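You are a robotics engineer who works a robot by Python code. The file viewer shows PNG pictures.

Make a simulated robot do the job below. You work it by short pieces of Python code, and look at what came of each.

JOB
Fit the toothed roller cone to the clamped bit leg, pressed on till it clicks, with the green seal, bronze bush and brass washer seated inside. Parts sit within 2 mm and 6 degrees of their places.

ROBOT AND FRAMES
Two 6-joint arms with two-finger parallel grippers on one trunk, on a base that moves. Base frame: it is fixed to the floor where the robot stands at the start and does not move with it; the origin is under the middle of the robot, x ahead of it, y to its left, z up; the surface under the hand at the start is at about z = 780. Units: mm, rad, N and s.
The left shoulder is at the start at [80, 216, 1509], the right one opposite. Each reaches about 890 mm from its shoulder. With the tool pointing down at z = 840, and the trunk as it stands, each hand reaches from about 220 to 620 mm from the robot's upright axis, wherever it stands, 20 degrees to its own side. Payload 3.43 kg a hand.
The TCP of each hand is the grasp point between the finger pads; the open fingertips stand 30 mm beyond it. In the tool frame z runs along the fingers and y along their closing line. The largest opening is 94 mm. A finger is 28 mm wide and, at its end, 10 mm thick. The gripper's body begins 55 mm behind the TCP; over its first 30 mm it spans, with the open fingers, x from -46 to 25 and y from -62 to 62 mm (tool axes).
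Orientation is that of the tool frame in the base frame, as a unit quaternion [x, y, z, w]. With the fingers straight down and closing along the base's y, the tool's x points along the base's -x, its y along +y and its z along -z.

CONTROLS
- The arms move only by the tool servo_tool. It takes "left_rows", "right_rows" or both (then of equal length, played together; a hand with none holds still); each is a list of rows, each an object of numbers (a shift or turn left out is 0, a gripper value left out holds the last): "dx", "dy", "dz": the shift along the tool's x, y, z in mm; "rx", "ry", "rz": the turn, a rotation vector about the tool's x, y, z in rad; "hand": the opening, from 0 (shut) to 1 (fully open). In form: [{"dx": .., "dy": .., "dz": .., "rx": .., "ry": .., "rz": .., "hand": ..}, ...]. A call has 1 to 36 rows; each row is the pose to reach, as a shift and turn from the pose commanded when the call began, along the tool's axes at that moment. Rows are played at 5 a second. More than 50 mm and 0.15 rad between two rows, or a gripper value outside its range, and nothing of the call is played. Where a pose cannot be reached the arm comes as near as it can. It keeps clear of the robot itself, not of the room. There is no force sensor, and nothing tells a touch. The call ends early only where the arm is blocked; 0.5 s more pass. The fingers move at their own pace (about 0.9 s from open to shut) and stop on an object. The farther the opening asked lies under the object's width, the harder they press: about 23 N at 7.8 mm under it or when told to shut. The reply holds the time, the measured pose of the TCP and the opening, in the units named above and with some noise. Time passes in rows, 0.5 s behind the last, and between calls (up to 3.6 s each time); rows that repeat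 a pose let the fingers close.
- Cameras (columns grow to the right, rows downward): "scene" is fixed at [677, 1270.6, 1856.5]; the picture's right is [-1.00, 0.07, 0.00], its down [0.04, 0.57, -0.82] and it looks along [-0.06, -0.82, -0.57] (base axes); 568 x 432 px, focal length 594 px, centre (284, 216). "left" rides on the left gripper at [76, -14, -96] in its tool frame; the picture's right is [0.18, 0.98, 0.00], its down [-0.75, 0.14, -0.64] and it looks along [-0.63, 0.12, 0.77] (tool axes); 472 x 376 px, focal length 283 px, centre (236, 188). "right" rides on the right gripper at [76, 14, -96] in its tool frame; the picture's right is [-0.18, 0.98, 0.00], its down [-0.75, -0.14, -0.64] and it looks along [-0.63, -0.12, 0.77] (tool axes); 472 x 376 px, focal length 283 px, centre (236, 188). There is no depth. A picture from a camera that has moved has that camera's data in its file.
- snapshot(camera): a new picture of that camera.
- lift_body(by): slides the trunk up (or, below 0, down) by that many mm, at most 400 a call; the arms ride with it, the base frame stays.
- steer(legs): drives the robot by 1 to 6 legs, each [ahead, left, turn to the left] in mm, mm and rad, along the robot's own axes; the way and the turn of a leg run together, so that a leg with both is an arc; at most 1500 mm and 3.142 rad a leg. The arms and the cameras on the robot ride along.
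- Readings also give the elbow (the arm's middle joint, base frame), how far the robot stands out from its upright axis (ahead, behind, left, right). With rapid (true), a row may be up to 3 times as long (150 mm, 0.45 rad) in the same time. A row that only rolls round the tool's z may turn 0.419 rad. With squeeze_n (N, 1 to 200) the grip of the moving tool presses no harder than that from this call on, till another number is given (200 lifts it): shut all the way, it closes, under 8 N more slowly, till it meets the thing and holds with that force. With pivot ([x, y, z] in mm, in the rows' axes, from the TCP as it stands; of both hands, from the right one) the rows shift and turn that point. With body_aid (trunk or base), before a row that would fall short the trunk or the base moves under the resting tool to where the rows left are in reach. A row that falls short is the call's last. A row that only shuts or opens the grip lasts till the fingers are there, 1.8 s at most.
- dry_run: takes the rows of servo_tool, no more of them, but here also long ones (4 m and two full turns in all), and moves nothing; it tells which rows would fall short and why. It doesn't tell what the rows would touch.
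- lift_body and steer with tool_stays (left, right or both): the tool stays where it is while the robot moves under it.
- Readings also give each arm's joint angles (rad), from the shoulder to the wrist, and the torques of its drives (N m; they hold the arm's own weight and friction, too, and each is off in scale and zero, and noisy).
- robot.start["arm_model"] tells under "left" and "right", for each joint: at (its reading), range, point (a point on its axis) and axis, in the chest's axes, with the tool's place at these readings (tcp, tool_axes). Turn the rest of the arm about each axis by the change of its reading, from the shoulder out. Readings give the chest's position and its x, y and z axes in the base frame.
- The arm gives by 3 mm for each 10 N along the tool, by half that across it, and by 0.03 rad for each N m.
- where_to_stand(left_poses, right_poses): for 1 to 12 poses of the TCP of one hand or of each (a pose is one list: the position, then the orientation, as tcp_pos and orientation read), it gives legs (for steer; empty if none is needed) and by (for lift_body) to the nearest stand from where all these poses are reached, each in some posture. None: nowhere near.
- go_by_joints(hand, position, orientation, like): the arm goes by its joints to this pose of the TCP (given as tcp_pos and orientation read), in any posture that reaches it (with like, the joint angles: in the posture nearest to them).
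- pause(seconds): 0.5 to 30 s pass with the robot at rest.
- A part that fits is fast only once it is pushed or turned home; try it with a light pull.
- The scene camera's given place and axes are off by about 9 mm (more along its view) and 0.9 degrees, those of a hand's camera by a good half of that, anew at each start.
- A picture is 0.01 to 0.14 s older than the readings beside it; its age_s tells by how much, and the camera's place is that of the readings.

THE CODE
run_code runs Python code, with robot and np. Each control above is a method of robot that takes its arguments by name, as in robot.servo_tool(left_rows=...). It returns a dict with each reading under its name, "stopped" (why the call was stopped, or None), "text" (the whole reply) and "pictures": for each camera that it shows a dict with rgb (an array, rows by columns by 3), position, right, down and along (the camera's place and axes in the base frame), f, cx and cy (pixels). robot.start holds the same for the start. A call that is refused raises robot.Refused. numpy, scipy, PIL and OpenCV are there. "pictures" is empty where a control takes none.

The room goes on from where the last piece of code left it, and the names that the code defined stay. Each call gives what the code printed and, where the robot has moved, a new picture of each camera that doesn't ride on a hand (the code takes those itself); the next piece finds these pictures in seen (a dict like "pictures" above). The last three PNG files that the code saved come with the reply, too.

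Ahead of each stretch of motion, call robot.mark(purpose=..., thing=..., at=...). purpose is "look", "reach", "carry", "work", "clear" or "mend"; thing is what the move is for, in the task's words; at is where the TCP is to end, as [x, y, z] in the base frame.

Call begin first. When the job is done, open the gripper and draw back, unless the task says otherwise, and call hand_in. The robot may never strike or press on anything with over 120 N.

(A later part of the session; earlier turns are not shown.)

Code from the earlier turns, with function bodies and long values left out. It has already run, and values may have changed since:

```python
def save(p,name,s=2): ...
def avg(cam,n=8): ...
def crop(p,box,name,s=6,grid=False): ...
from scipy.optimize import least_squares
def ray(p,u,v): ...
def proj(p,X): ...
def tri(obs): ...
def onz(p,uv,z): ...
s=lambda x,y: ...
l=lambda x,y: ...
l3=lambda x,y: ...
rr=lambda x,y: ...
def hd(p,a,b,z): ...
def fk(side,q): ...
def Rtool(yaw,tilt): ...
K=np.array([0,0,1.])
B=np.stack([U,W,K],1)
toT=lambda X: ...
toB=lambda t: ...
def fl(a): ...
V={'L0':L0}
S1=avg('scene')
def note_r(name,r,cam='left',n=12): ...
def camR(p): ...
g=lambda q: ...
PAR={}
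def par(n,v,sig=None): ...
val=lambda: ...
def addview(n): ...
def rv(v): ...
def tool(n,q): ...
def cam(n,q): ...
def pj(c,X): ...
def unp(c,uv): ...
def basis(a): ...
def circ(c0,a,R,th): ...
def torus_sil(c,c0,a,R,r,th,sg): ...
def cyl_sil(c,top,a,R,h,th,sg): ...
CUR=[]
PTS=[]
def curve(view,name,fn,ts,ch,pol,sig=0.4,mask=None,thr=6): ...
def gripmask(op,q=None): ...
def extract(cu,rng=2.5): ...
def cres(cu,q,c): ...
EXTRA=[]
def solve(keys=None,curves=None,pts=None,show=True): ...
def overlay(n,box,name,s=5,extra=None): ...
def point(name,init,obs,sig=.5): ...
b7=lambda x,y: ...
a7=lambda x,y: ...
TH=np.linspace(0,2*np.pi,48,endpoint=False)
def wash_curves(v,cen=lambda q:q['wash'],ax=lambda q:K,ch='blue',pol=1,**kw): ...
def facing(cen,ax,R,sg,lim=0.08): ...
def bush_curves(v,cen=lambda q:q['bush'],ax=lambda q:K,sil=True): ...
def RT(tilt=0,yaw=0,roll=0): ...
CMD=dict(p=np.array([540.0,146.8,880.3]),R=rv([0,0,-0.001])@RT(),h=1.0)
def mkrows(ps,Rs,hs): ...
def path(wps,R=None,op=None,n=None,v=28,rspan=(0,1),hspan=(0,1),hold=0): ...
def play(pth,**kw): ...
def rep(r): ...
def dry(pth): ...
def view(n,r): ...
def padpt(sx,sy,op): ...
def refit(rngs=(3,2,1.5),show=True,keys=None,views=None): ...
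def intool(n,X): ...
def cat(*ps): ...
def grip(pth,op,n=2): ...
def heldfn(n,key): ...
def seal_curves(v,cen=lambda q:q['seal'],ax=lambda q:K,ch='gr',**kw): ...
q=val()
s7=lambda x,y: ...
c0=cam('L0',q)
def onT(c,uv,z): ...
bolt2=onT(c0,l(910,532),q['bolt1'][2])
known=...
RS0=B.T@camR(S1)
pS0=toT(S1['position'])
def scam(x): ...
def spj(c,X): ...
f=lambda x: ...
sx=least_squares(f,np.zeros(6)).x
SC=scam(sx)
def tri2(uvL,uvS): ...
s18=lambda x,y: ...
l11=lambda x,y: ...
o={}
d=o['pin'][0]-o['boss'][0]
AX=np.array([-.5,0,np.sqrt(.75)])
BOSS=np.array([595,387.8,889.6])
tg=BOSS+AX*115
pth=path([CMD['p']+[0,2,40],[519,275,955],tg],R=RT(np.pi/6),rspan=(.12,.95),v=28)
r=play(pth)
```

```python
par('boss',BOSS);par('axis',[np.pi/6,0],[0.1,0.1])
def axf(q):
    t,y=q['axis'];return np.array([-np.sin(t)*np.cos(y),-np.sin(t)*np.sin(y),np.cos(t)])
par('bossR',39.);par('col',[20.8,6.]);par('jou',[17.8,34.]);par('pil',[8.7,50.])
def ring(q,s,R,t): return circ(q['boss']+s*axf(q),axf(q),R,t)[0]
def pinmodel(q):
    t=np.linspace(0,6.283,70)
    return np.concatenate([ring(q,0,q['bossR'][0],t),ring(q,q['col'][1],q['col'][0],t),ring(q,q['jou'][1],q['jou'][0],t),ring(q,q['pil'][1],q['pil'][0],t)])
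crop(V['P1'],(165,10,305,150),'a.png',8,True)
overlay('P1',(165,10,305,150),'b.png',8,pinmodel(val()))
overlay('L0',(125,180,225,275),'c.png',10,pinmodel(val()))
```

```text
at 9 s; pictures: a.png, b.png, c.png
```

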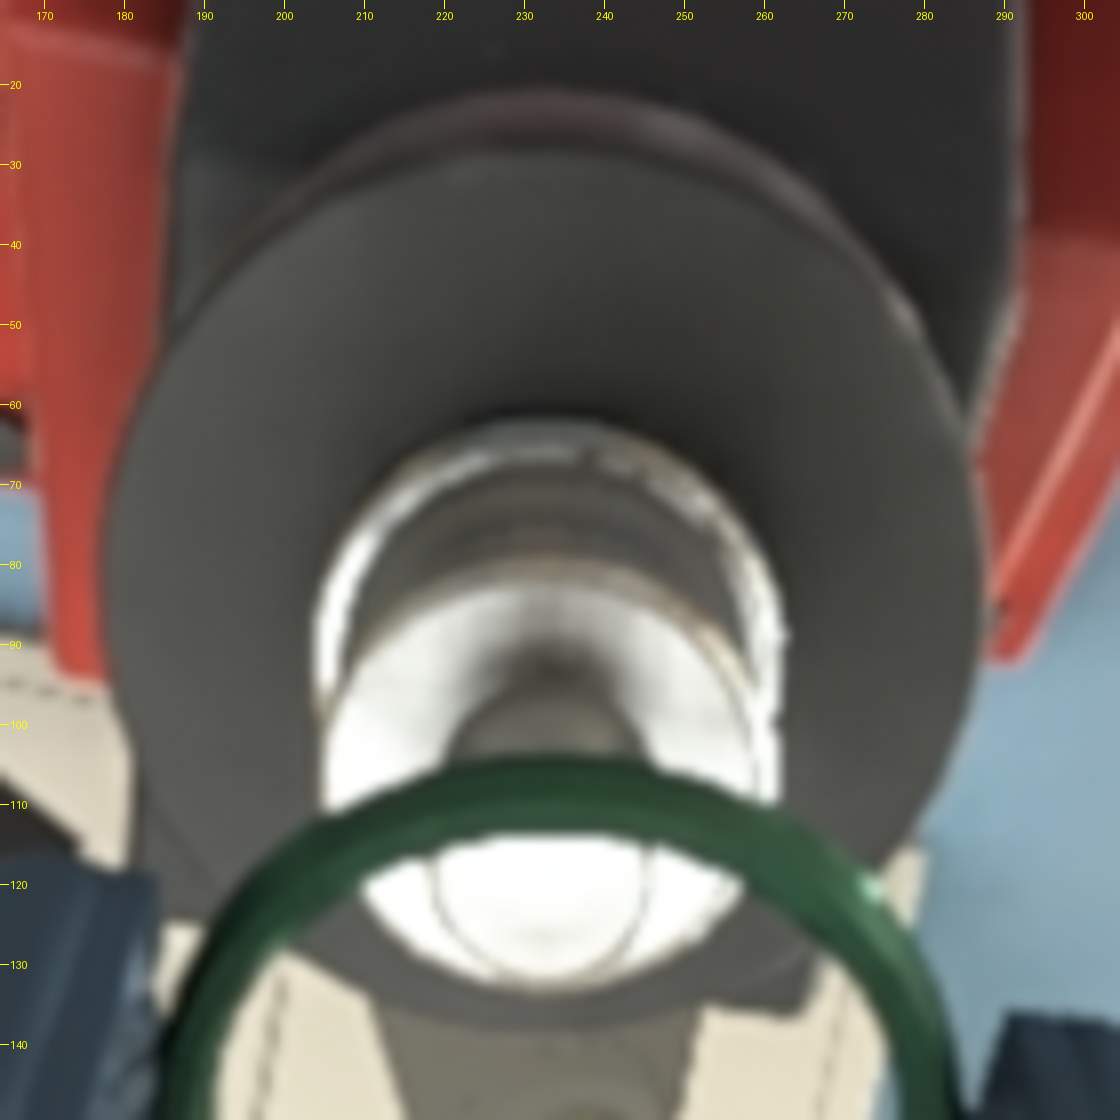

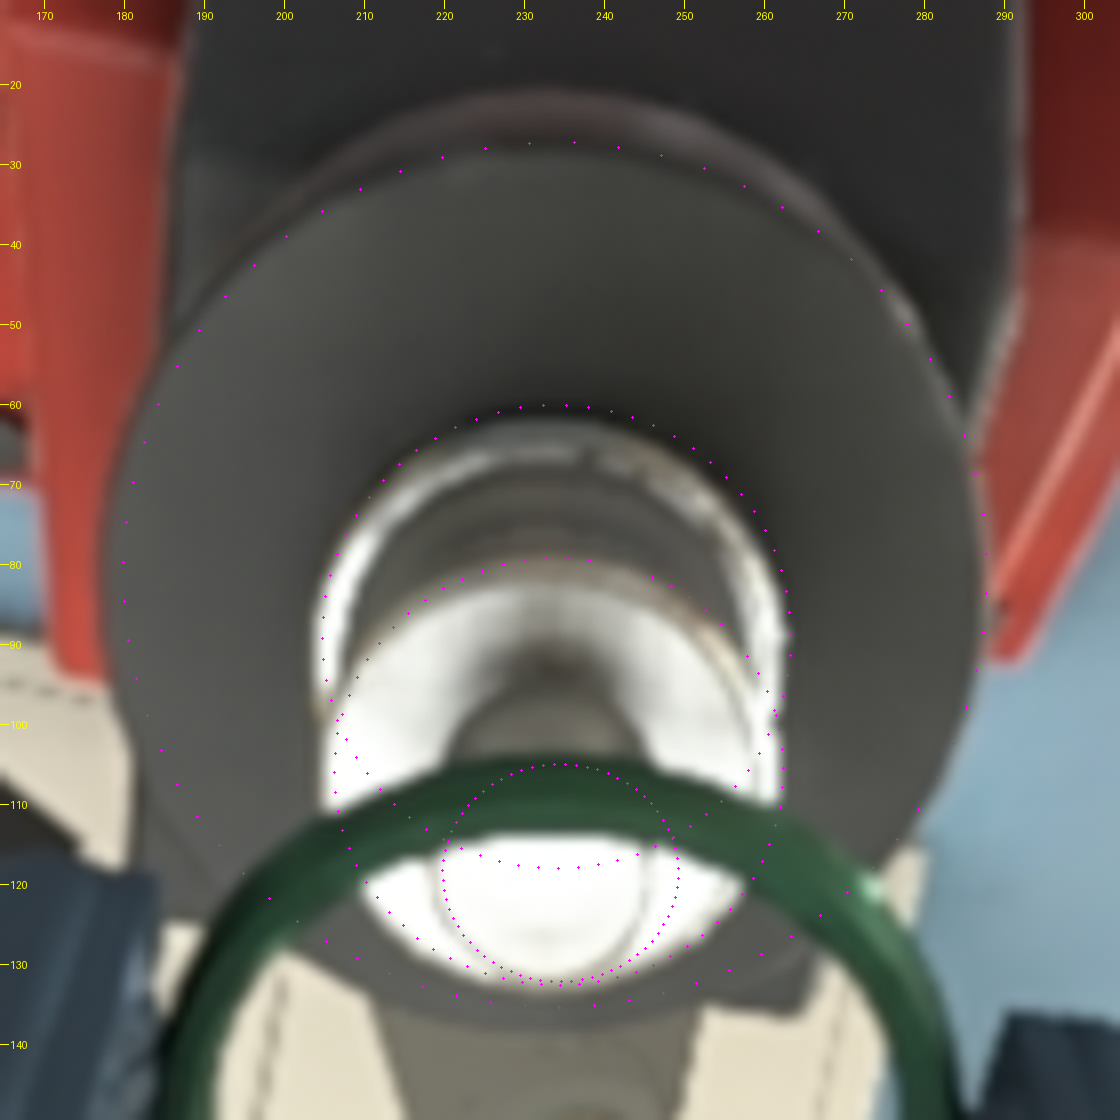

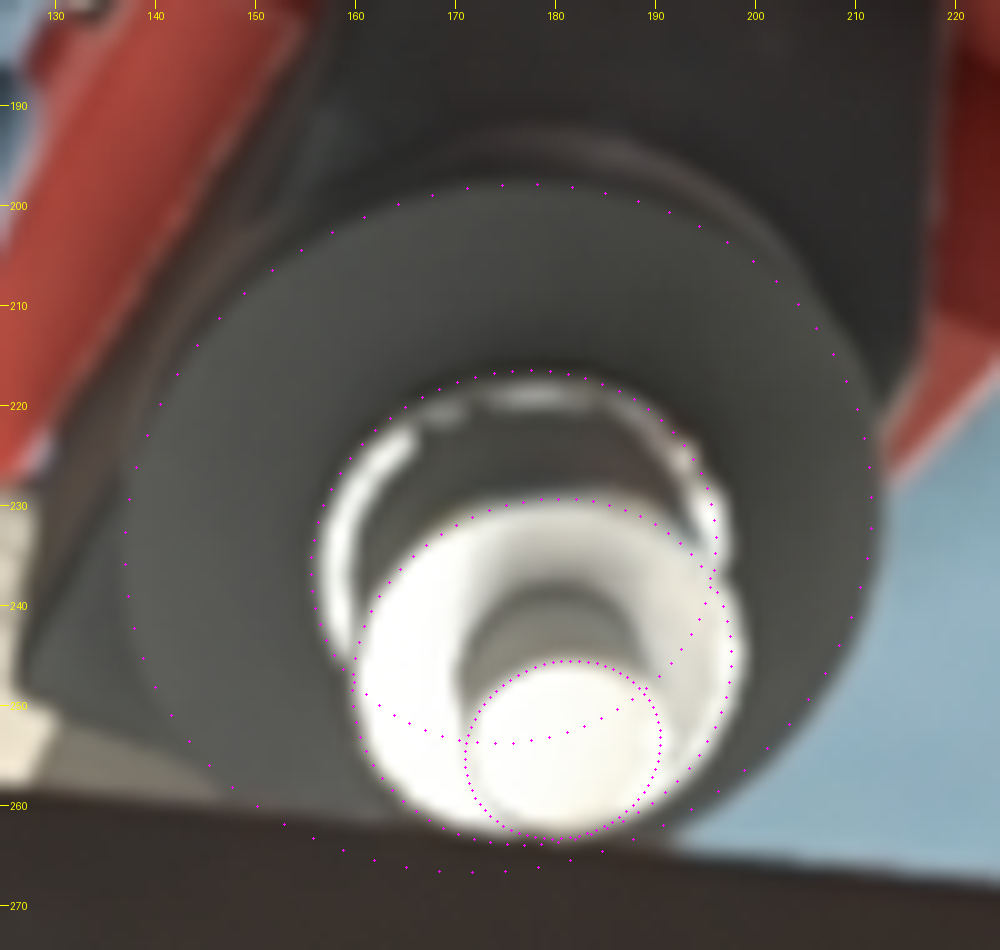

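```python
def notseal(cen,ax):
    def m(q,c,t,E):
        tt=np.linspace(0,6.283,300);X=circ(cen(q),ax(q),q['sealR'][0],tt)[0];P=pj(c,X);rp=2.2*283/((X-c[1])@c[0][:,2])
        return (np.linalg.norm(E[:,None]-P[None],axis=2)-rp[None]).min(1)>2.2
    return m
D=np.radians
def arc(a,b,st=6): return D(np.arange(a,b+.1,st))
par('colb',[20.8,0.],[2,0.2])
def pin_curves(v,mask=None,boss=True,jou=True,col=True,pil=True):
    if boss:
        curve(v,'boss_n',lambda q,c,t:ring(q,0,q['bossR'][0],t),arc(140,230),'grey',1,mask=mask,thr=3)
        curve(v,'boss_s',lambda q,c,t:ring(q,0,q['bossR'][0],t),np.r_[arc(50,105),arc(260,290)],'red',-1,mask=mask)
        curve(v,'boss_f',lambda q,c,t:ring(q,0,q['bossR'][0],t),arc(-15,12,4),'red',-1,mask=mask)
    if jou: curve(v,'jou_f',lambda q,c,t:ring(q,q['jou'][1],q['jou'][0],t),np.r_[arc(-95,-24),arc(24,80)],'grey',1,mask=mask)
    if col: curve(v,'col_b',lambda q,c,t:ring(q,q['colb'][1],q['colb'][0],t),arc(130,230),'grey',1,mask=mask,thr=3)
par('h5',val()['h4']);par('h5a',[0,0],0.1)
hf=heldfn('P1','h5');seal_curves('P1',*hf)
pin_curves('P1',notseal(*hf));pin_curves('L0',col=False)
curve('L0','boss_s',lambda q,c,t:ring(q,0,q['bossR'][0],t),arc(20,85),'red',-1)
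CUR[:]=[c for c in CUR if (c['view'],c['name'])!=('L0','boss_f')]
curve('L1','boss_n',lambda q,c,t:ring(q,0,q['bossR'][0],t),arc(200,330),'grey',1,thr=3)
curve('L0','pil',lambda q,c,t:ring(q,q['pil'][1],q['pil'][0],t),arc(130,230,10),'grey',1)
PAR['pil'][2]=np.array([.3,2]);PAR['col'][2]=np.array([.3,2])
PAR['colb'][0][0]=20.
point('trayc',None,dict(P1=l3(270,123)),1.)
wash_curves('P1')
refit(views=['P1','L0','L1'],rngs=(3.5,2.5,1.5),show=['m','h5','boss','axis','col','jou','pil','vp_P','vr_P','vp_L0'])
def rel(n,key=None):
    q=val();Rt,t=tool(n,q);a=Rt.T@axf(q);b=Rt.T@(q['boss']-t)
    print('axis in tool',a,'boss in tool',b,'jtop',b+a*q['jou'][1])
    if key:
        d=Rt@q[key]+t-q['boss'];e1,e2,e3=basis(axf(q));print('held rel. to pin (up-slope, w, s)',np.array([d@e1,d@e2,d@e3]))
rel('P1','h5')
overlay('P1',(165,10,305,150),'b.png',8);overlay('L1',(400,130,472,240),'c.png',8)
```

```text
mR [-7.792  5.533  6.77 ] +- [1.959 2.552 2.051]
mp [-0.247  0.313  4.601] +- [0.629 0.35  0.993]
vp_L0 [-0.236  0.012 -0.136] +- [0.465 0.472 0.494]
vp_P1 [-0.627  0.139 -0.096] +- [0.522 0.526 0.533]
vr_P1 [ 0.141  0.287 -0.095] +- [1.058 1.128 1.094]
boss [591.348 386.613 894.277] +- [0.967 0.588 0.987]
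axis [ 0.523 -0.03 ] +- [0.008 0.012]
bossR [39.225] +- [0.164]
col [20.8  6. ] +- [0.3 2. ]
jou [17.685 29.936] +- [0.205 0.647]
pil [ 8.784 47.487] +- [0.236 0.98 ]
colb [19.611  0.035] +- [0.156 0.199]
h5 [ 2.128 -0.237 24.46 ] +- [0.791 0.184 1.329]
h5a [-0.027 -0.013] +- [0.017 0.012]
L0 seal_o 40 0.19; L0 seal_i 47 0.2; L0 wash_o 48 0.13; L0 wash_i 48 0.13; L1 seal_o 47 0.18; L1 seal_i 48 0.3; L1 wash_o 48 0.37; L1 wash_i 48 0.5; L1 bush_so 36 0.46; L1 bush_si 41 0.49; L1 bush_to 12 0.65; L1 bush_ti 23 0.27; P1 seal_o 28 0.61; P1 seal_i 41 0.72; P1 boss_n 13 0.11; P1 boss_s 13 0.29; P1 boss_f 6 0.13; P1 jou_f 14 0.3; P1 col_b 15 0.39; L0 boss_n 15 0.72; L0 jou_f 15 0.4; L0 boss_s 4 0.02; L1 boss_n 19 0.22; L0 pil 11 0.21; P1 wash_o 17 0.09; P1 wash_i 8 0.05; cost 88.5744524206012
axis in tool [-0.001  0.016 -1.   ] boss in tool [  0.99   -0.915 108.353] jtop [ 0.956 -0.449 78.421]
held rel. to pin (up-slope, w, s) [-1.236 -0.626 83.892]
at 9 s; pictures: b.png, c.png
```

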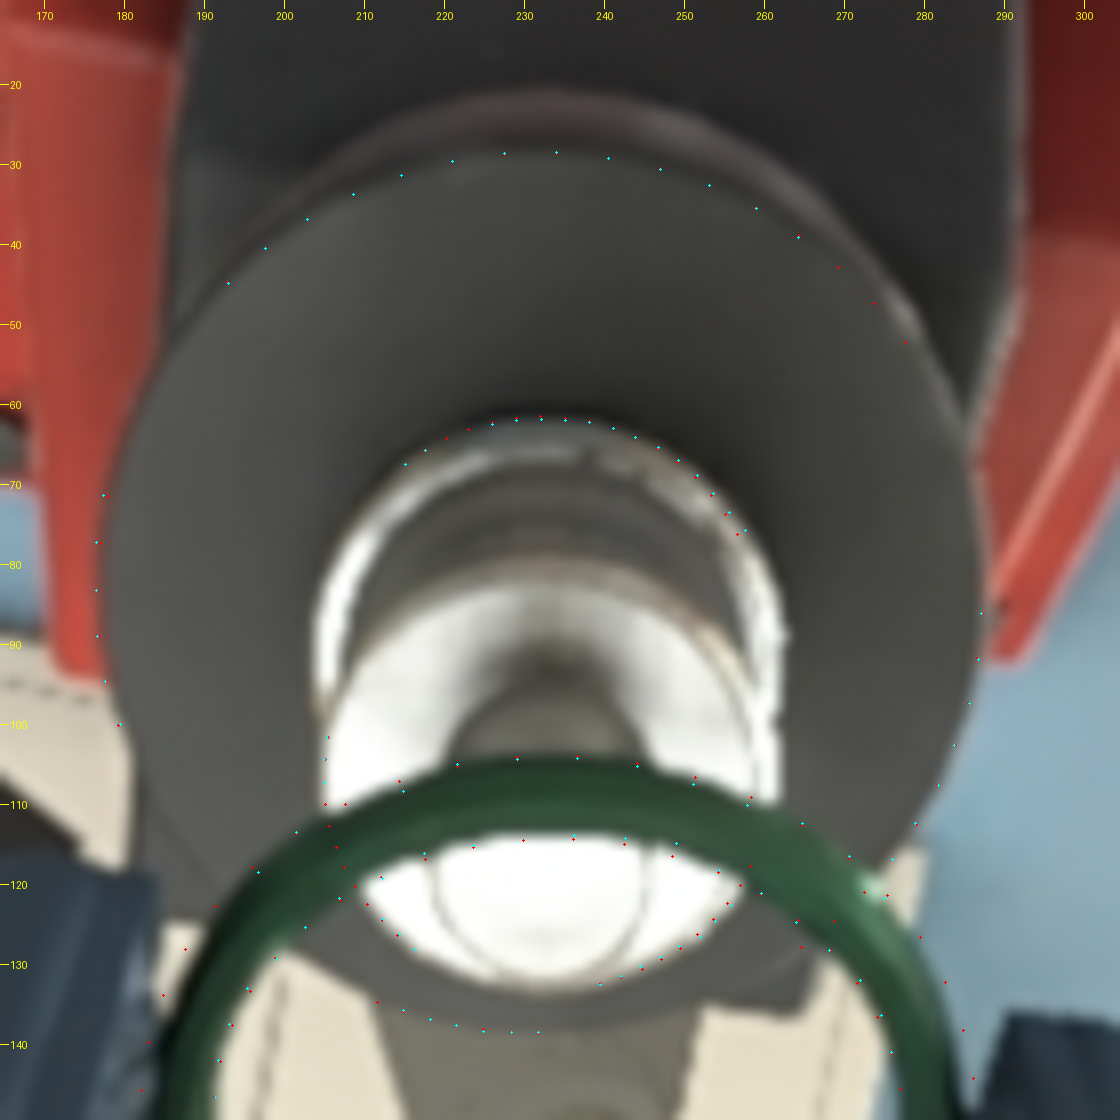

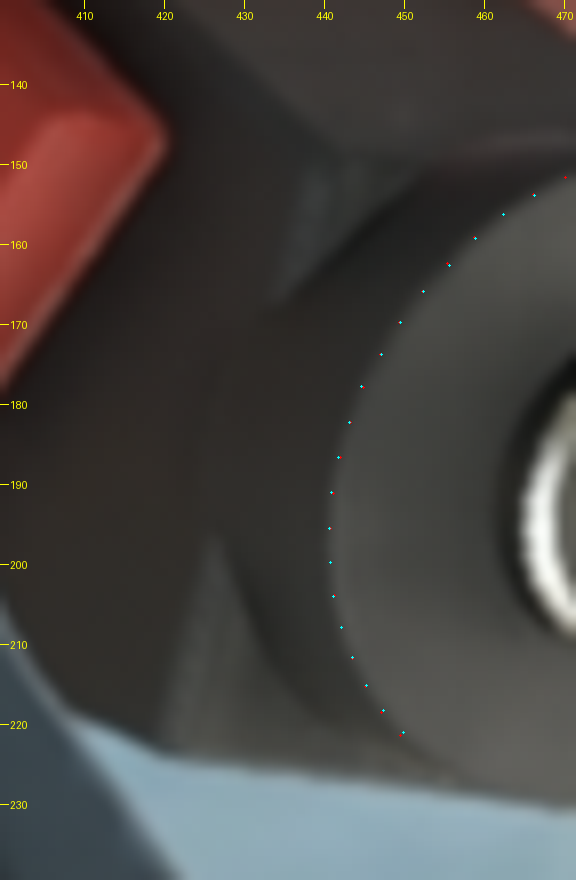

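```python
seal_curves('P1',*hf,ch='red');PAR['h5'][0][:]=val()['h4']
PAR['axis'][1][:]=[np.pi/6,0];PAR['axis'][2][:]=[.05,.012]
refit(views=['P1'],rngs=(2.5,1.5),show=['m','h5','h4','boss','axis','col','jou','pil'])
rel('P1','h5')
def align(n,key,s_goal):
    q=val();Rt,t=tool(n,q);return q['boss']+s_goal*axf(q)-(Rt@q[key]+t)
d=align('P1','h5',42);print(d,CMD['R'].T@d)
r=play(path([CMD['p']+d],n=4))
view('P2',r);crop(V['P2'],(150,20,320,210),'a.png',6,True)
```

```text
mR [-8.279  5.316  6.515] +- [1.927 2.549 2.043]
mp [-0.324  0.249  4.768] +- [0.628 0.346 0.988]
h4 [ 1.011 -0.084 26.613] +- [0.682 0.173 1.138]
h4a [ 0.    -0.022] +- [0.012 0.01 ]
boss [591.211 386.615 894.431] +- [0.963 0.588 0.983]
axis [ 0.527 -0.012] +- [0.008 0.008]
bossR [39.123] +- [0.156]
col [20.8  6. ] +- [0.3 2. ]
jou [17.479 30.403] +- [0.186 0.616]
pil [ 8.877 48.352] +- [0.234 0.919]
colb [19.558  0.033] +- [0.156 0.199]
h5 [ 0.886 -0.112 26.79 ] +- [0.691 0.177 1.15 ]
h5a [ 0.005 -0.02 ] +- [0.012 0.01 ]
P1 boss_n 13 0.11; P1 boss_s 13 0.37; P1 boss_f 6 0.12; P1 jou_f 15 0.38; P1 col_b 15 0.41; P1 wash_o 17 0.08; P1 wash_i 8 0.05; P1 seal_o 33 0.35; P1 seal_i 48 0.27; cost 83.72326201436242
axis in tool [ 0.003  0.007 -1.   ] boss in tool [  1.06   -0.88  108.175] jtop [ 1.145 -0.661 77.773]
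held rel. to pin (up-slope, w, s) [ 0.401  0.18  81.388]
[ 19.451  -0.426 -34.25 ] [ 0.28  -0.426 39.387]
t 10.7 stopped None cmd [556.951 387.374 954.943] meas [557.595 387.109 954.8  ] err(tool) [-0.486 -0.265  0.445] rot err [-0.001 -0.003  0.002] open 49.2 chest z 1388.6
   q [0.429, 0.192, 0.0, 1.791, 0.209, -1.497, -0.394] tau [0.23, 12.05, -0.25, 8.09, 0.22, 0.53, -0.05]
at 11 s; pictures: scene, a.png
```

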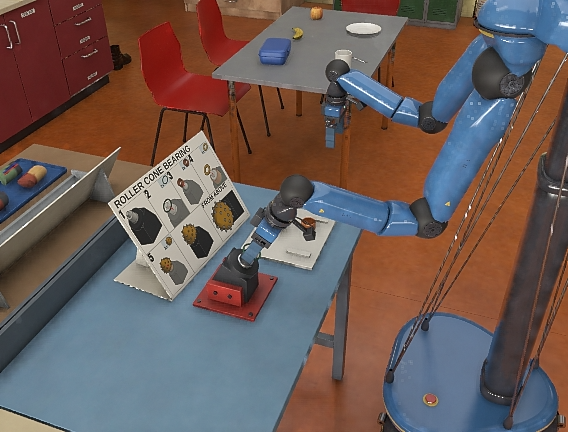

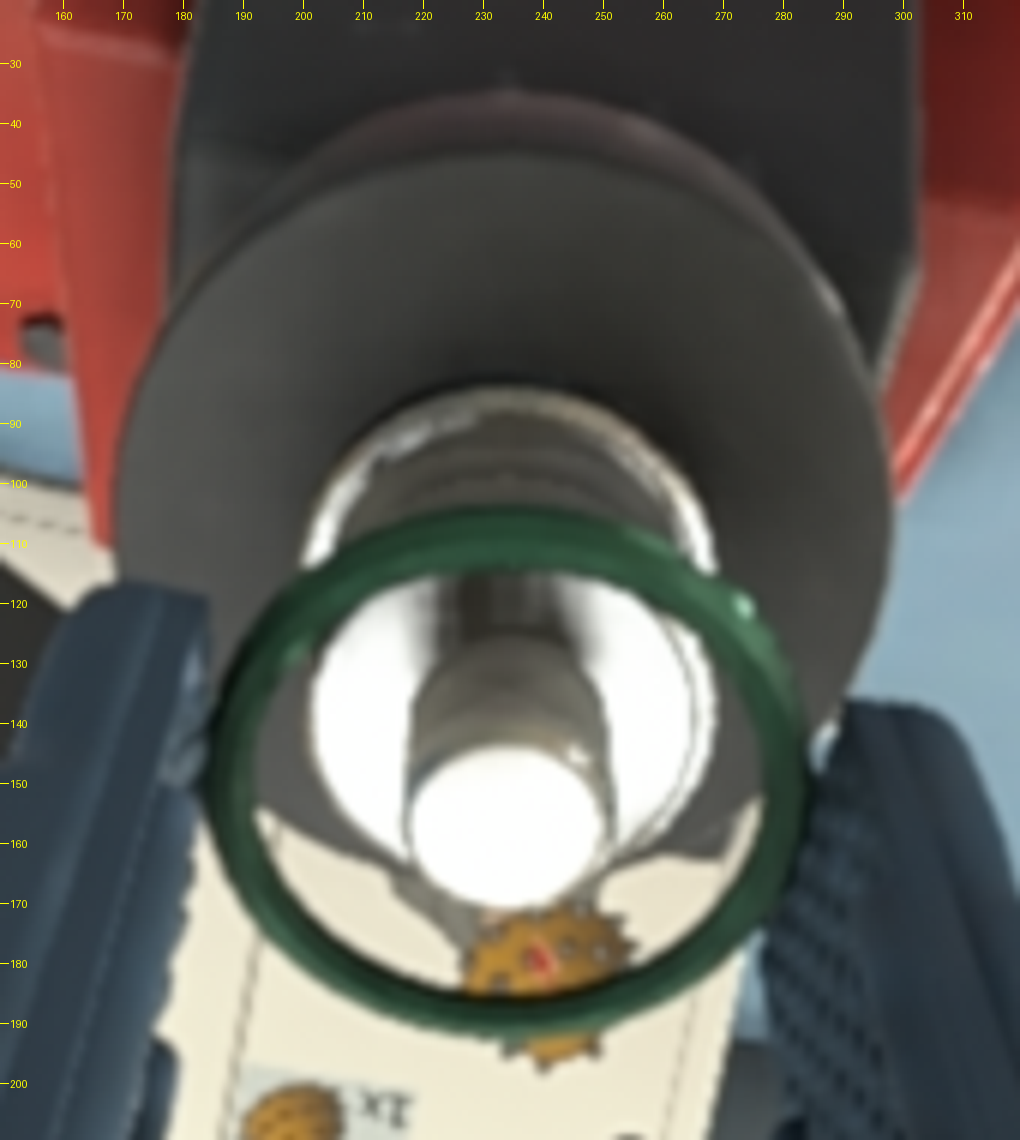

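```python
hf2=heldfn('P2','h5');seal_curves('P2',*hf2,ch='red')
m2=notseal(*hf2);pin_curves('P2',m2)
curve('P2','jou_f',lambda q,c,t:ring(q,q['jou'][1],q['jou'][0],t),np.r_[arc(-110,-42),arc(48,100)],'grey',1,mask=m2)
curve('P2','boss_s',lambda q,c,t:ring(q,0,q['bossR'][0],t),np.r_[arc(66,110,4),arc(250,285,4)],'red',-1,mask=m2)
curve('P2','boss_f',lambda q,c,t:ring(q,0,q['bossR'][0],t),arc(-45,-24,4),'red',-1,mask=m2)
curve('P2','pil',lambda q,c,t:ring(q,q['pil'][1],q['pil'][0],t),np.r_[arc(110,260,10)],'grey',1)
par('bossR2',38.7,.5)
for cu in CUR:
    if cu['name']=='boss_n': cu['fn']=lambda q,c,t:ring(q,0,q['bossR2'][0],t)
EXTRA.append(lambda q:(q['bossR'][0]-q['bossR2'][0]-0.3)/0.25)
PAR['pil'][1][:]=[8,48];PAR['pil'][2][:]=[1,5]
refit(views=['P2','P1'],rngs=(3,2,1.5),show=['m','h5','h4','boss','axis','col','jou','pil','vp_P'])
rel('P2','h5')
overlay('P2',(150,20,320,210),'a.png',7)
```

```text
mR [-9.102  6.002  6.537] +- [1.858 2.502 1.993]
mp [-0.474  0.157  4.842] +- [0.585 0.337 0.942]
h4 [ 1.033 -0.098 26.599] +- [0.643 0.169 1.078]
h4a [ 0.    -0.022] +- [0.012 0.01 ]
vp_P1 [-0.652 -0.116  0.155] +- [0.441 0.425 0.448]
boss [591.142 386.362 894.279] +- [0.907 0.468 0.859]
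axis [ 0.522 -0.025] +- [0.007 0.007]
bossR [39.359] +- [0.161]
col [20.8  6. ] +- [0.3 2. ]
jou [17.439 30.985] +- [0.127 0.631]
pil [ 8.838 47.94 ] +- [0.215 0.821]
colb [19.214  0.074] +- [0.153 0.199]
h5 [ 0.992 -0.13  26.628] +- [0.606 0.151 1.007]
h5a [ 0.002 -0.022] +- [0.009 0.007]
vp_P2 [ 0.086  0.167 -0.148] +- [0.446 0.417 0.447]
bossR2 [38.99] +- [0.158]
P1 boss_n 13 0.13; P1 boss_s 13 0.18; P1 boss_f 7 0.64; P1 jou_f 15 0.35; P1 col_b 15 0.58; P1 wash_o 17 0.1; P1 wash_i 8 0.06; P1 seal_o 33 0.37; P1 seal_i 48 0.25; P2 seal_o 31 0.47; P2 seal_i 44 0.41; P2 boss_n 11 0.16; P2 col_b 17 0.51; P2 jou_f 19 0.44; P2 boss_s 14 0.41; P2 boss_f 2 0.34; P2 pil 10 0.52; cost 106.24963158533765
axis in tool [-0.003  0.014 -1.   ] boss in tool [ 0.686 -0.091 69.604] jtop [ 0.587  0.328 38.621]
held rel. to pin (up-slope, w, s) [-0.445 -0.619 42.97 ]
at 11 s; pictures: a.png
```

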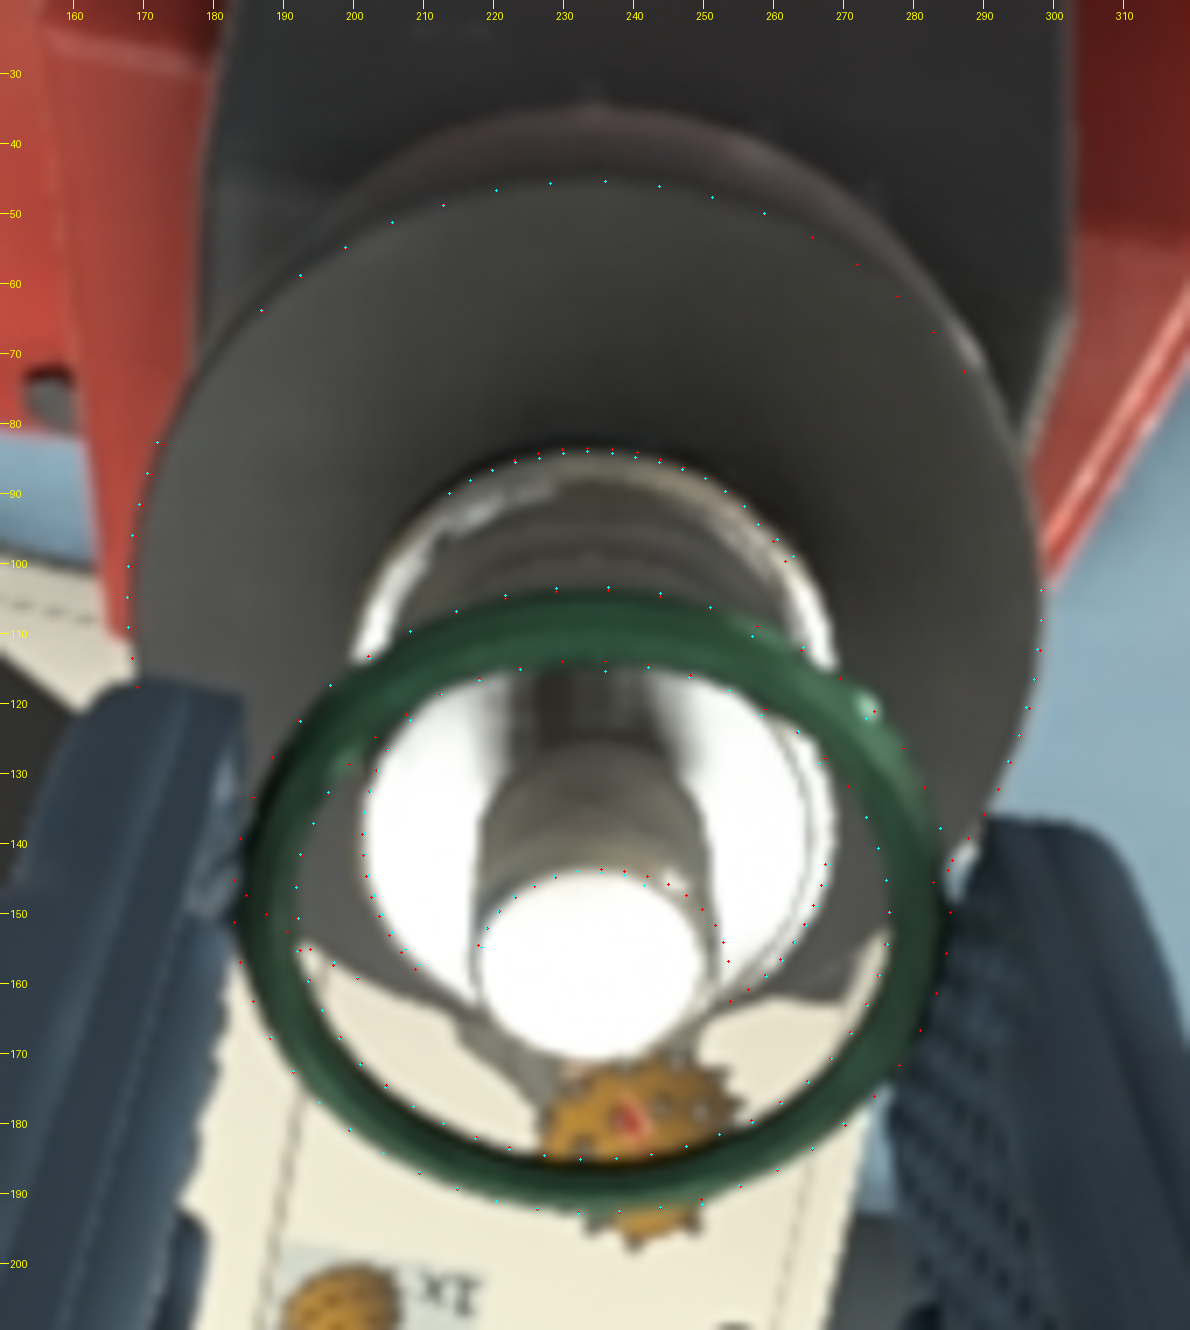

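```python
tg=CMD['p']+CMD['R']@np.array([-0.3,0.1,40.3])
robot.mark(purpose='carry',thing='green seal',at=fl(toB(tg)))
r=play(path([tg],n=6))
view('P3',r);crop(V['P3'],(150,50,320,240),'a.png',6,True)
```

```text
t 12.3 stopped None cmd [577.361 387.474 920.192] meas [577.078 386.334 921.9  ] err(tool) [-0.61  -1.14  -1.621] rot err [0.001 0.    0.002] open 49.2 chest z 1388.6
   q [0.412, 0.218, 0.0, 1.646, 0.206, -1.382, -0.403] tau [0.62, 12.7, -0.03, 7.65, 0.21, 0.76, -0.14]
at 12 s; pictures: scene, a.png
```

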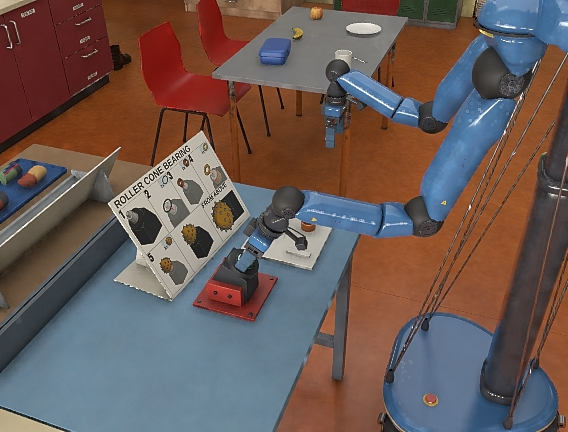

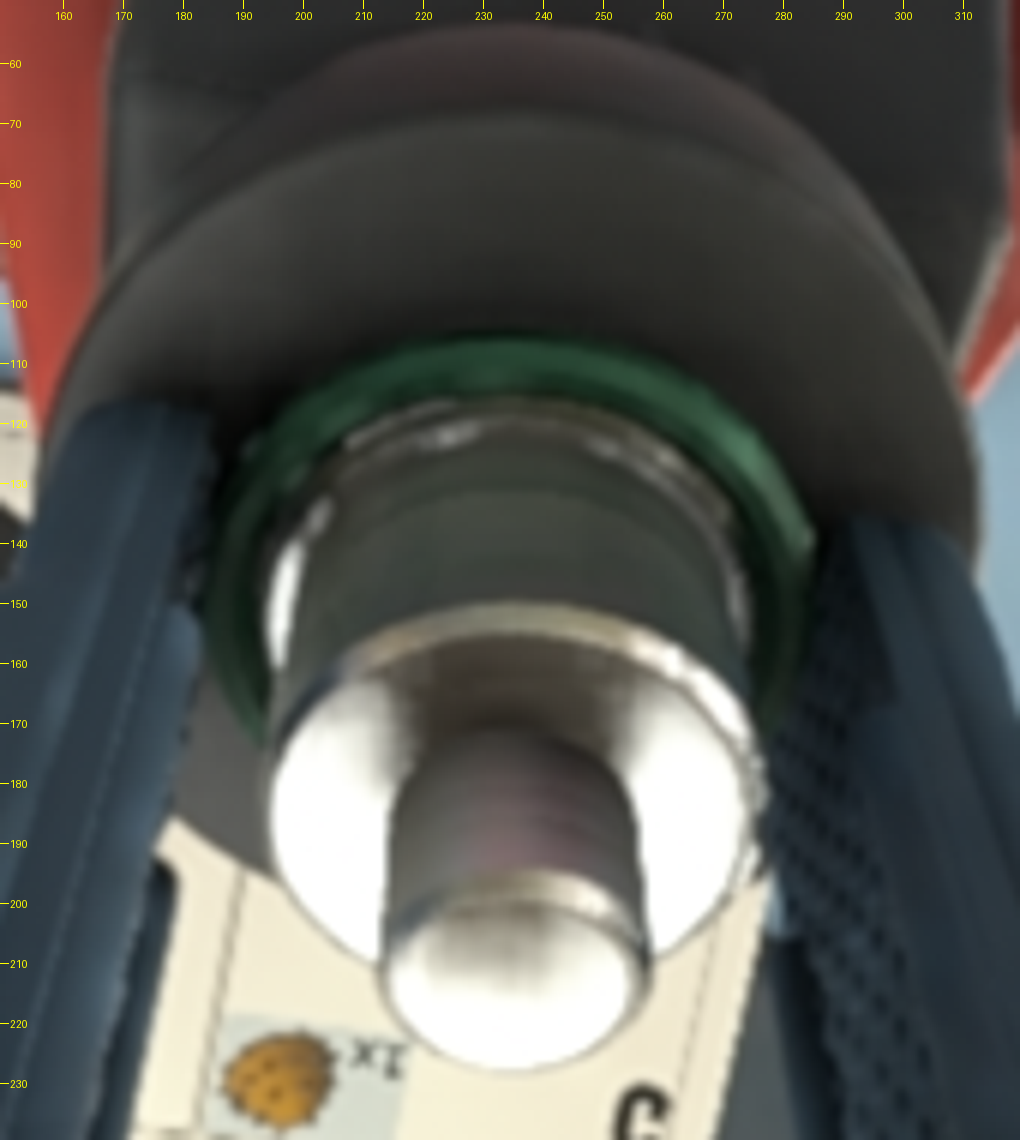

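```python
par('h6',val()['h5']+[0,0,-1.]);par('h6a',[0,0],0.1)
hf3=heldfn('P3','h6')
curve('P3','seal_o',lambda q,c,t:torus_sil(c,hf3[0](q),hf3[1](q),*q['sealR'],t,1),np.r_[arc(115,245),arc(290,305,5)],'gr',1,thr=3)
curve('P3','seal_i',lambda q,c,t:torus_sil(c,hf3[0](q),hf3[1](q),*q['sealR'],t,-1),arc(130,230),'gr',-1,thr=3)
curve('P3','boss_n',lambda q,c,t:ring(q,0,q['bossR2'][0],t),arc(140,240),'grey',1,thr=3)
curve('P3','boss_s',lambda q,c,t:ring(q,0,q['bossR'][0],t),np.r_[arc(95,120,4),arc(248,268,4),arc(-48,-30,4),arc(36,44,4)],'red',-1)
curve('P3','jou_f',lambda q,c,t:ring(q,q['jou'][1],q['jou'][0],t),np.r_[arc(-95,-60),arc(50,68)],'grey',1)
par('pil2',[8.8,46.],[1,3]);par('jou2',[16.,32.5],[1,3])
curve('P3','jou_n',lambda q,c,t:ring(q,q['jou'][1],q['jou'][0],t),arc(115,205),'grey',1)
curve('P3','jou_n2',lambda q,c,t:ring(q,q['jou2'][1],q['jou2'][0],t),arc(150,205),'grey',-1)
curve('P3','pil_n',lambda q,c,t:ring(q,q['pil2'][1],q['pil2'][0],t),arc(110,200,10),'grey',1)
EXTRA.append(lambda q:np.array([(q['jou2'][0]+q['jou2'][1]-q['jou'][0]-q['jou'][1])/0.2]))
PAR['vp_P3'][0][:]=0
overlay('P3',(150,50,320,240),'a.png',7,pinmodel(val()))
```

```text
at 12 s; pictures: a.png
```

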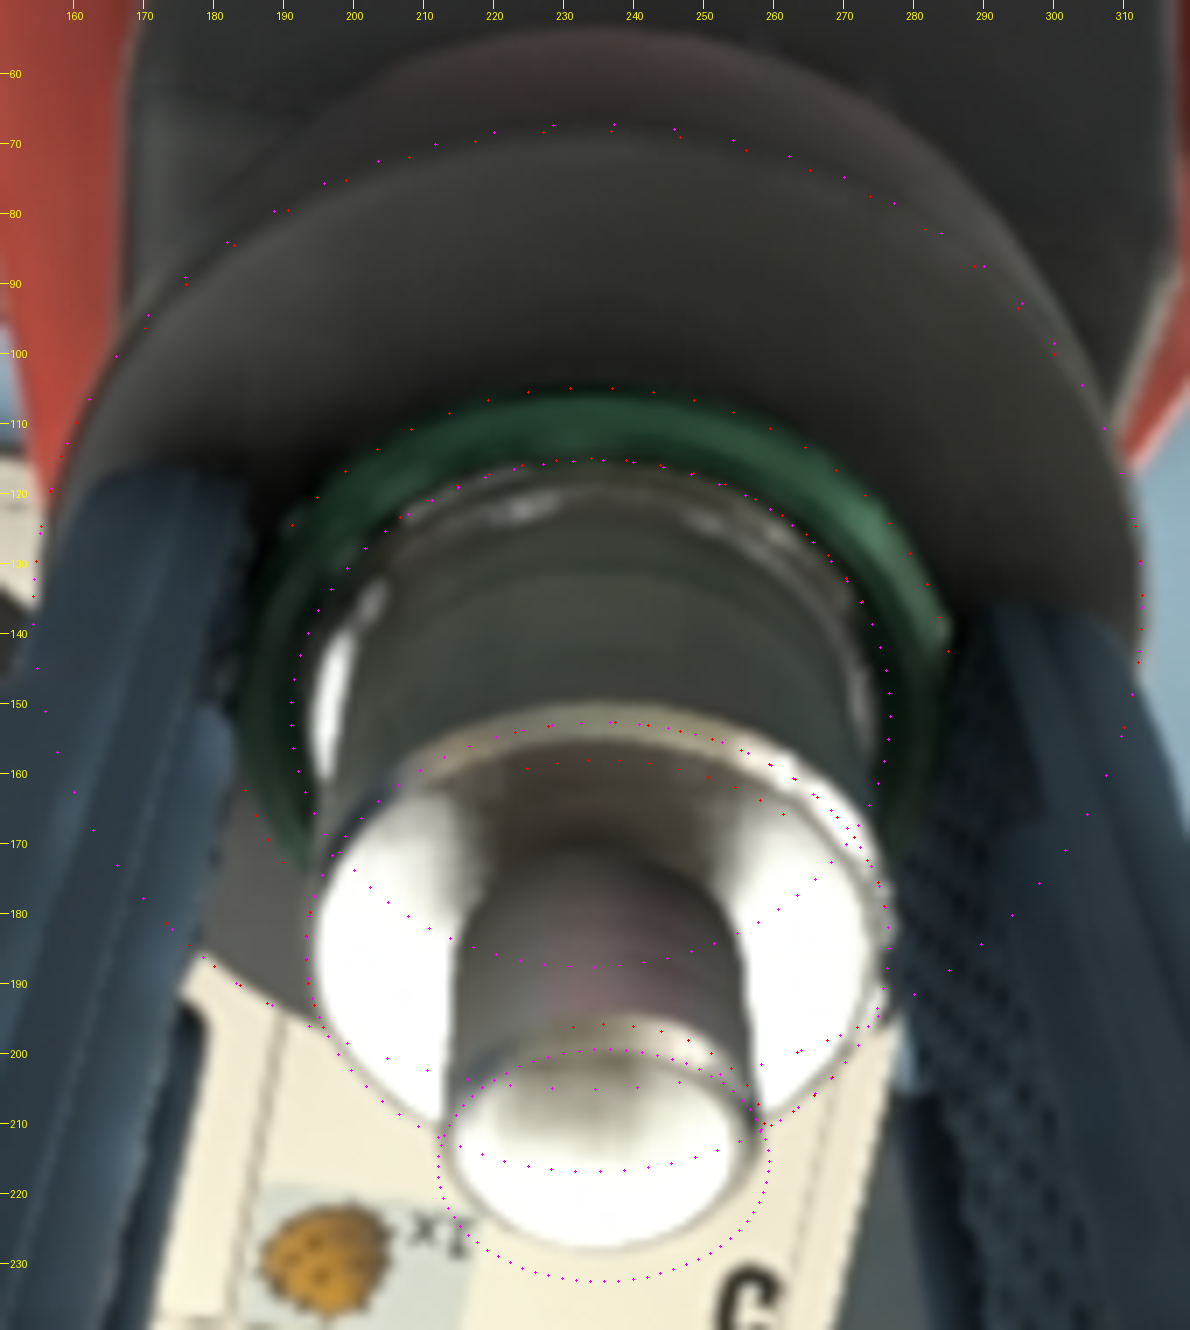

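```python
PAR['jou'][0][:]=[17.6,29.6];PAR['jou2'][0][:]=[16.5,30.7];PAR['jou2'][1][:]=[16.5,30.7]
PAR['pil'][0][:]=[7.7,46.4];PAR['pil'][1][:]=[7.7,46.4];PAR['pil2'][0][:]=[8.7,45.4];PAR['pil2'][1][:]=[8.7,45.4]
CUR[:]=[c for c in CUR if c['name']!='pil']
EXTRA.append(lambda q:np.array([(q['pil2'][0]+q['pil2'][1]-q['pil'][0]-q['pil'][1])/0.2]))
curve('P3','pil_n2',lambda q,c,t:ring(q,q['pil'][1],q['pil'][0],t),arc(150,200,10),'grey',-1)
curve('P3','pil_f',lambda q,c,t:ring(q,q['pil'][1],q['pil'][0],t),arc(-60,30,10),'blue',1)
def cylside(R,sg):
    def fn(q,c,t):
        a=axf(q);e1,e2,_=basis(a);d=c[1]-q['boss'];x,y=d@e1,d@e2;ph=np.arctan2(y,x)+sg*np.arccos(R(q)/np.hypot(x,y))
        return q['boss']+R(q)*(np.cos(ph)*e1+np.sin(ph)*e2)+np.outer(t,a)
    return fn
curve('P3','pil_s1',cylside(lambda q:q['pil2'][0],1),np.arange(32,43,1.5),'grey',0)
curve('P3','pil_s2',cylside(lambda q:q['pil2'][0],-1),np.arange(32,43,1.5),'grey',0)
for v in ['P2']:
    curve(v,'pil_s1',cylside(lambda q:q['pil2'][0],1),np.arange(33,43,1.5),'grey',0)
    curve(v,'pil_s2',cylside(lambda q:q['pil2'][0],-1),np.arange(33,43,1.5),'grey',0)
for cu in CUR:
    if cu['name']=='jou_f': cu['sig']=0.8
curve('P1','jou_n',lambda q,c,t:ring(q,q['jou'][1],q['jou'][0],t),arc(150,215),'red',1,sig=.6)
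refit(views=['P3','P2','P1'],rngs=(2.5,1.5,1.5),show=['m','h5','h6','boss','axis','col','jou','pil','vp_P'])
rel('P3','h6');rel('P3','h5')
overlay('P3',(150,50,320,240),'a.png',7)
```

```text
mR [-8.721  4.773  6.385] +- [1.779 2.518 1.946]
mp [-0.238  0.179  4.763] +- [0.563 0.325 0.918]
vp_P1 [-0.525 -0.045 -0.002] +- [0.406 0.38  0.413]
boss [590.939 386.383 894.429] +- [0.872 0.402 0.76 ]
axis [ 0.52 -0.02] +- [0.006 0.005]
bossR [39.37] +- [0.15]
col [20.8  6. ] +- [0.3 2. ]
jou [17.931 29.415] +- [0.124 0.483]
pil [ 7.538 46.228] +- [0.082 0.485]
colb [19.204  0.078] +- [0.141 0.199]
h5 [ 1.087 -0.14  26.463] +- [0.592 0.149 0.983]
h5a [ 0.004 -0.021] +- [0.008 0.007]
vp_P2 [ 0.08   0.415 -0.096] +- [0.401 0.362 0.406]
bossR2 [38.914] +- [0.148]
vp_P3 [-0.21  -0.106  0.079] +- [0.409 0.367 0.409]
h6 [ 1.527 -0.109 25.874] +- [0.672 0.256 1.33 ]
h6a [-0.028 -0.011] +- [0.035 0.035]
pil2 [ 8.747 44.904] +- [0.051 0.504]
jou2 [16.523 30.841] +- [0.152 0.494]
mR [-8.72   4.758  6.382] +- [1.78  2.518 1.946]
mp [-0.241  0.18   4.77 ] +- [0.563 0.325 0.918]
vp_P1 [-0.538 -0.039  0.007] +- [0.406 0.38  0.413]
boss [590.946 386.383 894.416] +- [0.872 0.402 0.76 ]
axis [ 0.52 -0.02] +- [0.006 0.005]
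bossR [39.37] +- [0.15]
col [20.8  6. ] +- [0.3 2. ]
jou [17.939 29.469] +- [0.124 0.484]
pil [ 7.54  46.237] +- [0.083 0.486]
colb [19.187  0.076] +- [0.141 0.199]
h5 [ 1.076 -0.142 26.485] +- [0.592 0.149 0.983]
h5a [ 0.005 -0.021] +- [0.009 0.007]
vp_P2 [ 0.089  0.412 -0.1  ] +- [0.401 0.362 0.405]
bossR2 [38.902] +- [0.148]
vp_P3 [-0.197 -0.102  0.07 ] +- [0.409 0.367 0.409]
h6 [ 1.567 -0.139 25.797] +- [0.686 0.27  1.448]
h6a [-0.031 -0.012] +- [0.036 0.039]
pil2 [ 8.746 44.915] +- [0.051 0.504]
jou2 [16.523 30.898] +- [0.152 0.495]
P1 boss_n 13 0.11; P1 boss_s 13 0.24; P1 boss_f 7 0.65; P1 jou_f 14 0.49; P1 col_b 15 0.56; P1 wash_o 17 0.1; P1 wash_i 8 0.06; P1 seal_o 33 0.37; P1 seal_i 48 0.25; P2 seal_o 31 0.47; P2 seal_i 44 0.41; P2 boss_n 11 0.17; P2 col_b 17 0.6; P2 jou_f 17 1.04; P2 boss_s 14 0.21; P2 boss_f 2 0.22; P3 seal_o 22 0.59; P3 seal_i 17 0.45; P3 boss_n 11 0.35; P3 boss_s 8 0.3; P3 jou_f 6 1.18; P3 jou_n 13 0.17; P3 jou_n2 10 0.15; P3 pil_n 6 0.39; P3 pil_n2 5 0.28; P3 pil_f 10 0.13; P3 pil_s1 8 0.18; P3 pil_s2 8 0.13; P2 pil_s1 7 0.14; P2 pil_s2 7 0.18; P1 jou_n 9 0.17; cost 115.49511070452773
axis in tool [-0.004  0.006 -1.   ] boss in tool [ 0.827 -0.055 31.061] jtop [0.719 0.136 1.592]
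held rel. to pin (up-slope, w, s) [-0.759 -0.116  5.26 ]
axis in tool [-0.004  0.006 -1.   ] boss in tool [ 0.827 -0.055 31.061] jtop [0.719 0.136 1.592]
held rel. to pin (up-slope, w, s) [-0.266 -0.115  4.574]
at 12 s; pictures: a.png
```

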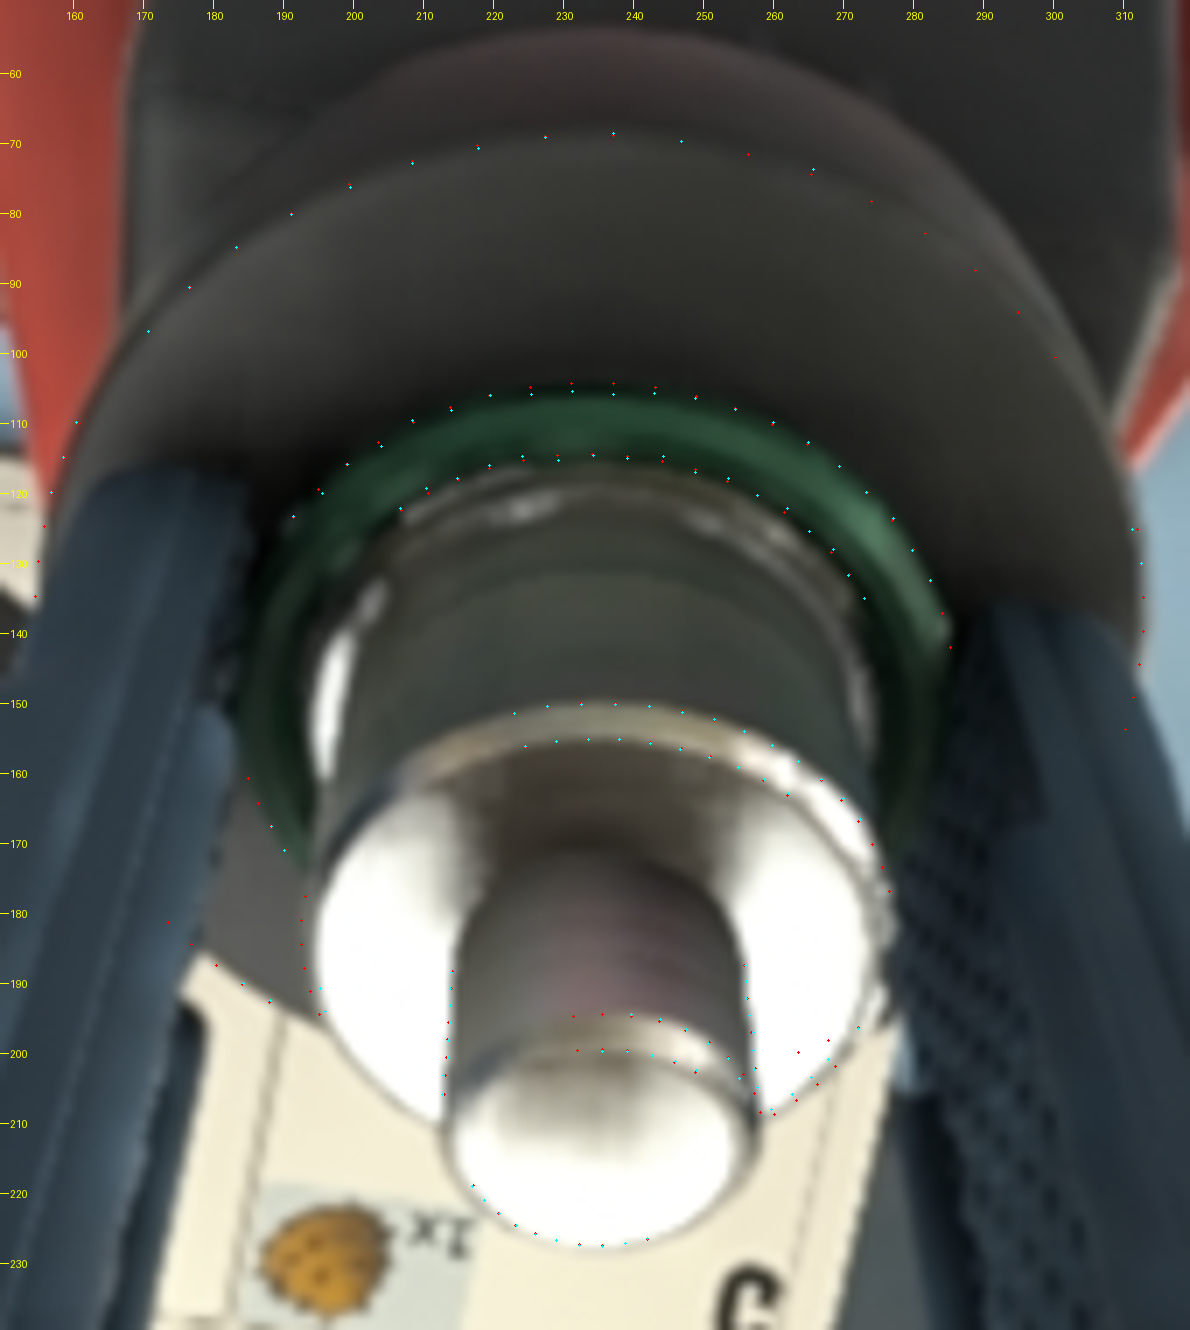

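```python
tg=CMD['p']+AX*22
robot.mark(purpose='clear',thing='green seal',at=fl(toB(tg)))
p0=([CMD['p']+AX*0.3,CMD['p']+AX*0.6],[CMD['R']]*2,[58/94]*2)
r=play(cat(p0,path([tg],op=58,n=3,hspan=(0,.01))))
view('P4',r);crop(V['P4'],(150,40,320,220),'a.png',7,True);S4=avg('scene');crop(S4,(215,215,290,290),'b.png',12,True)
```

```text
t 14.2 stopped None cmd [566.361 387.474 939.244] meas [566.337 387.372 937.9  ] err(tool) [ 0.693 -0.101  1.152] rot err [0.001 0.    0.002] open 58.2 chest z 1388.6
   q [0.422, 0.202, 0.0, 1.721, 0.209, -1.442, -0.4] tau [0.11, 12.99, -0.17, 7.7, 0.22, 0.58, -0.08]
at 14 s; pictures: scene, a.png, b.png
```

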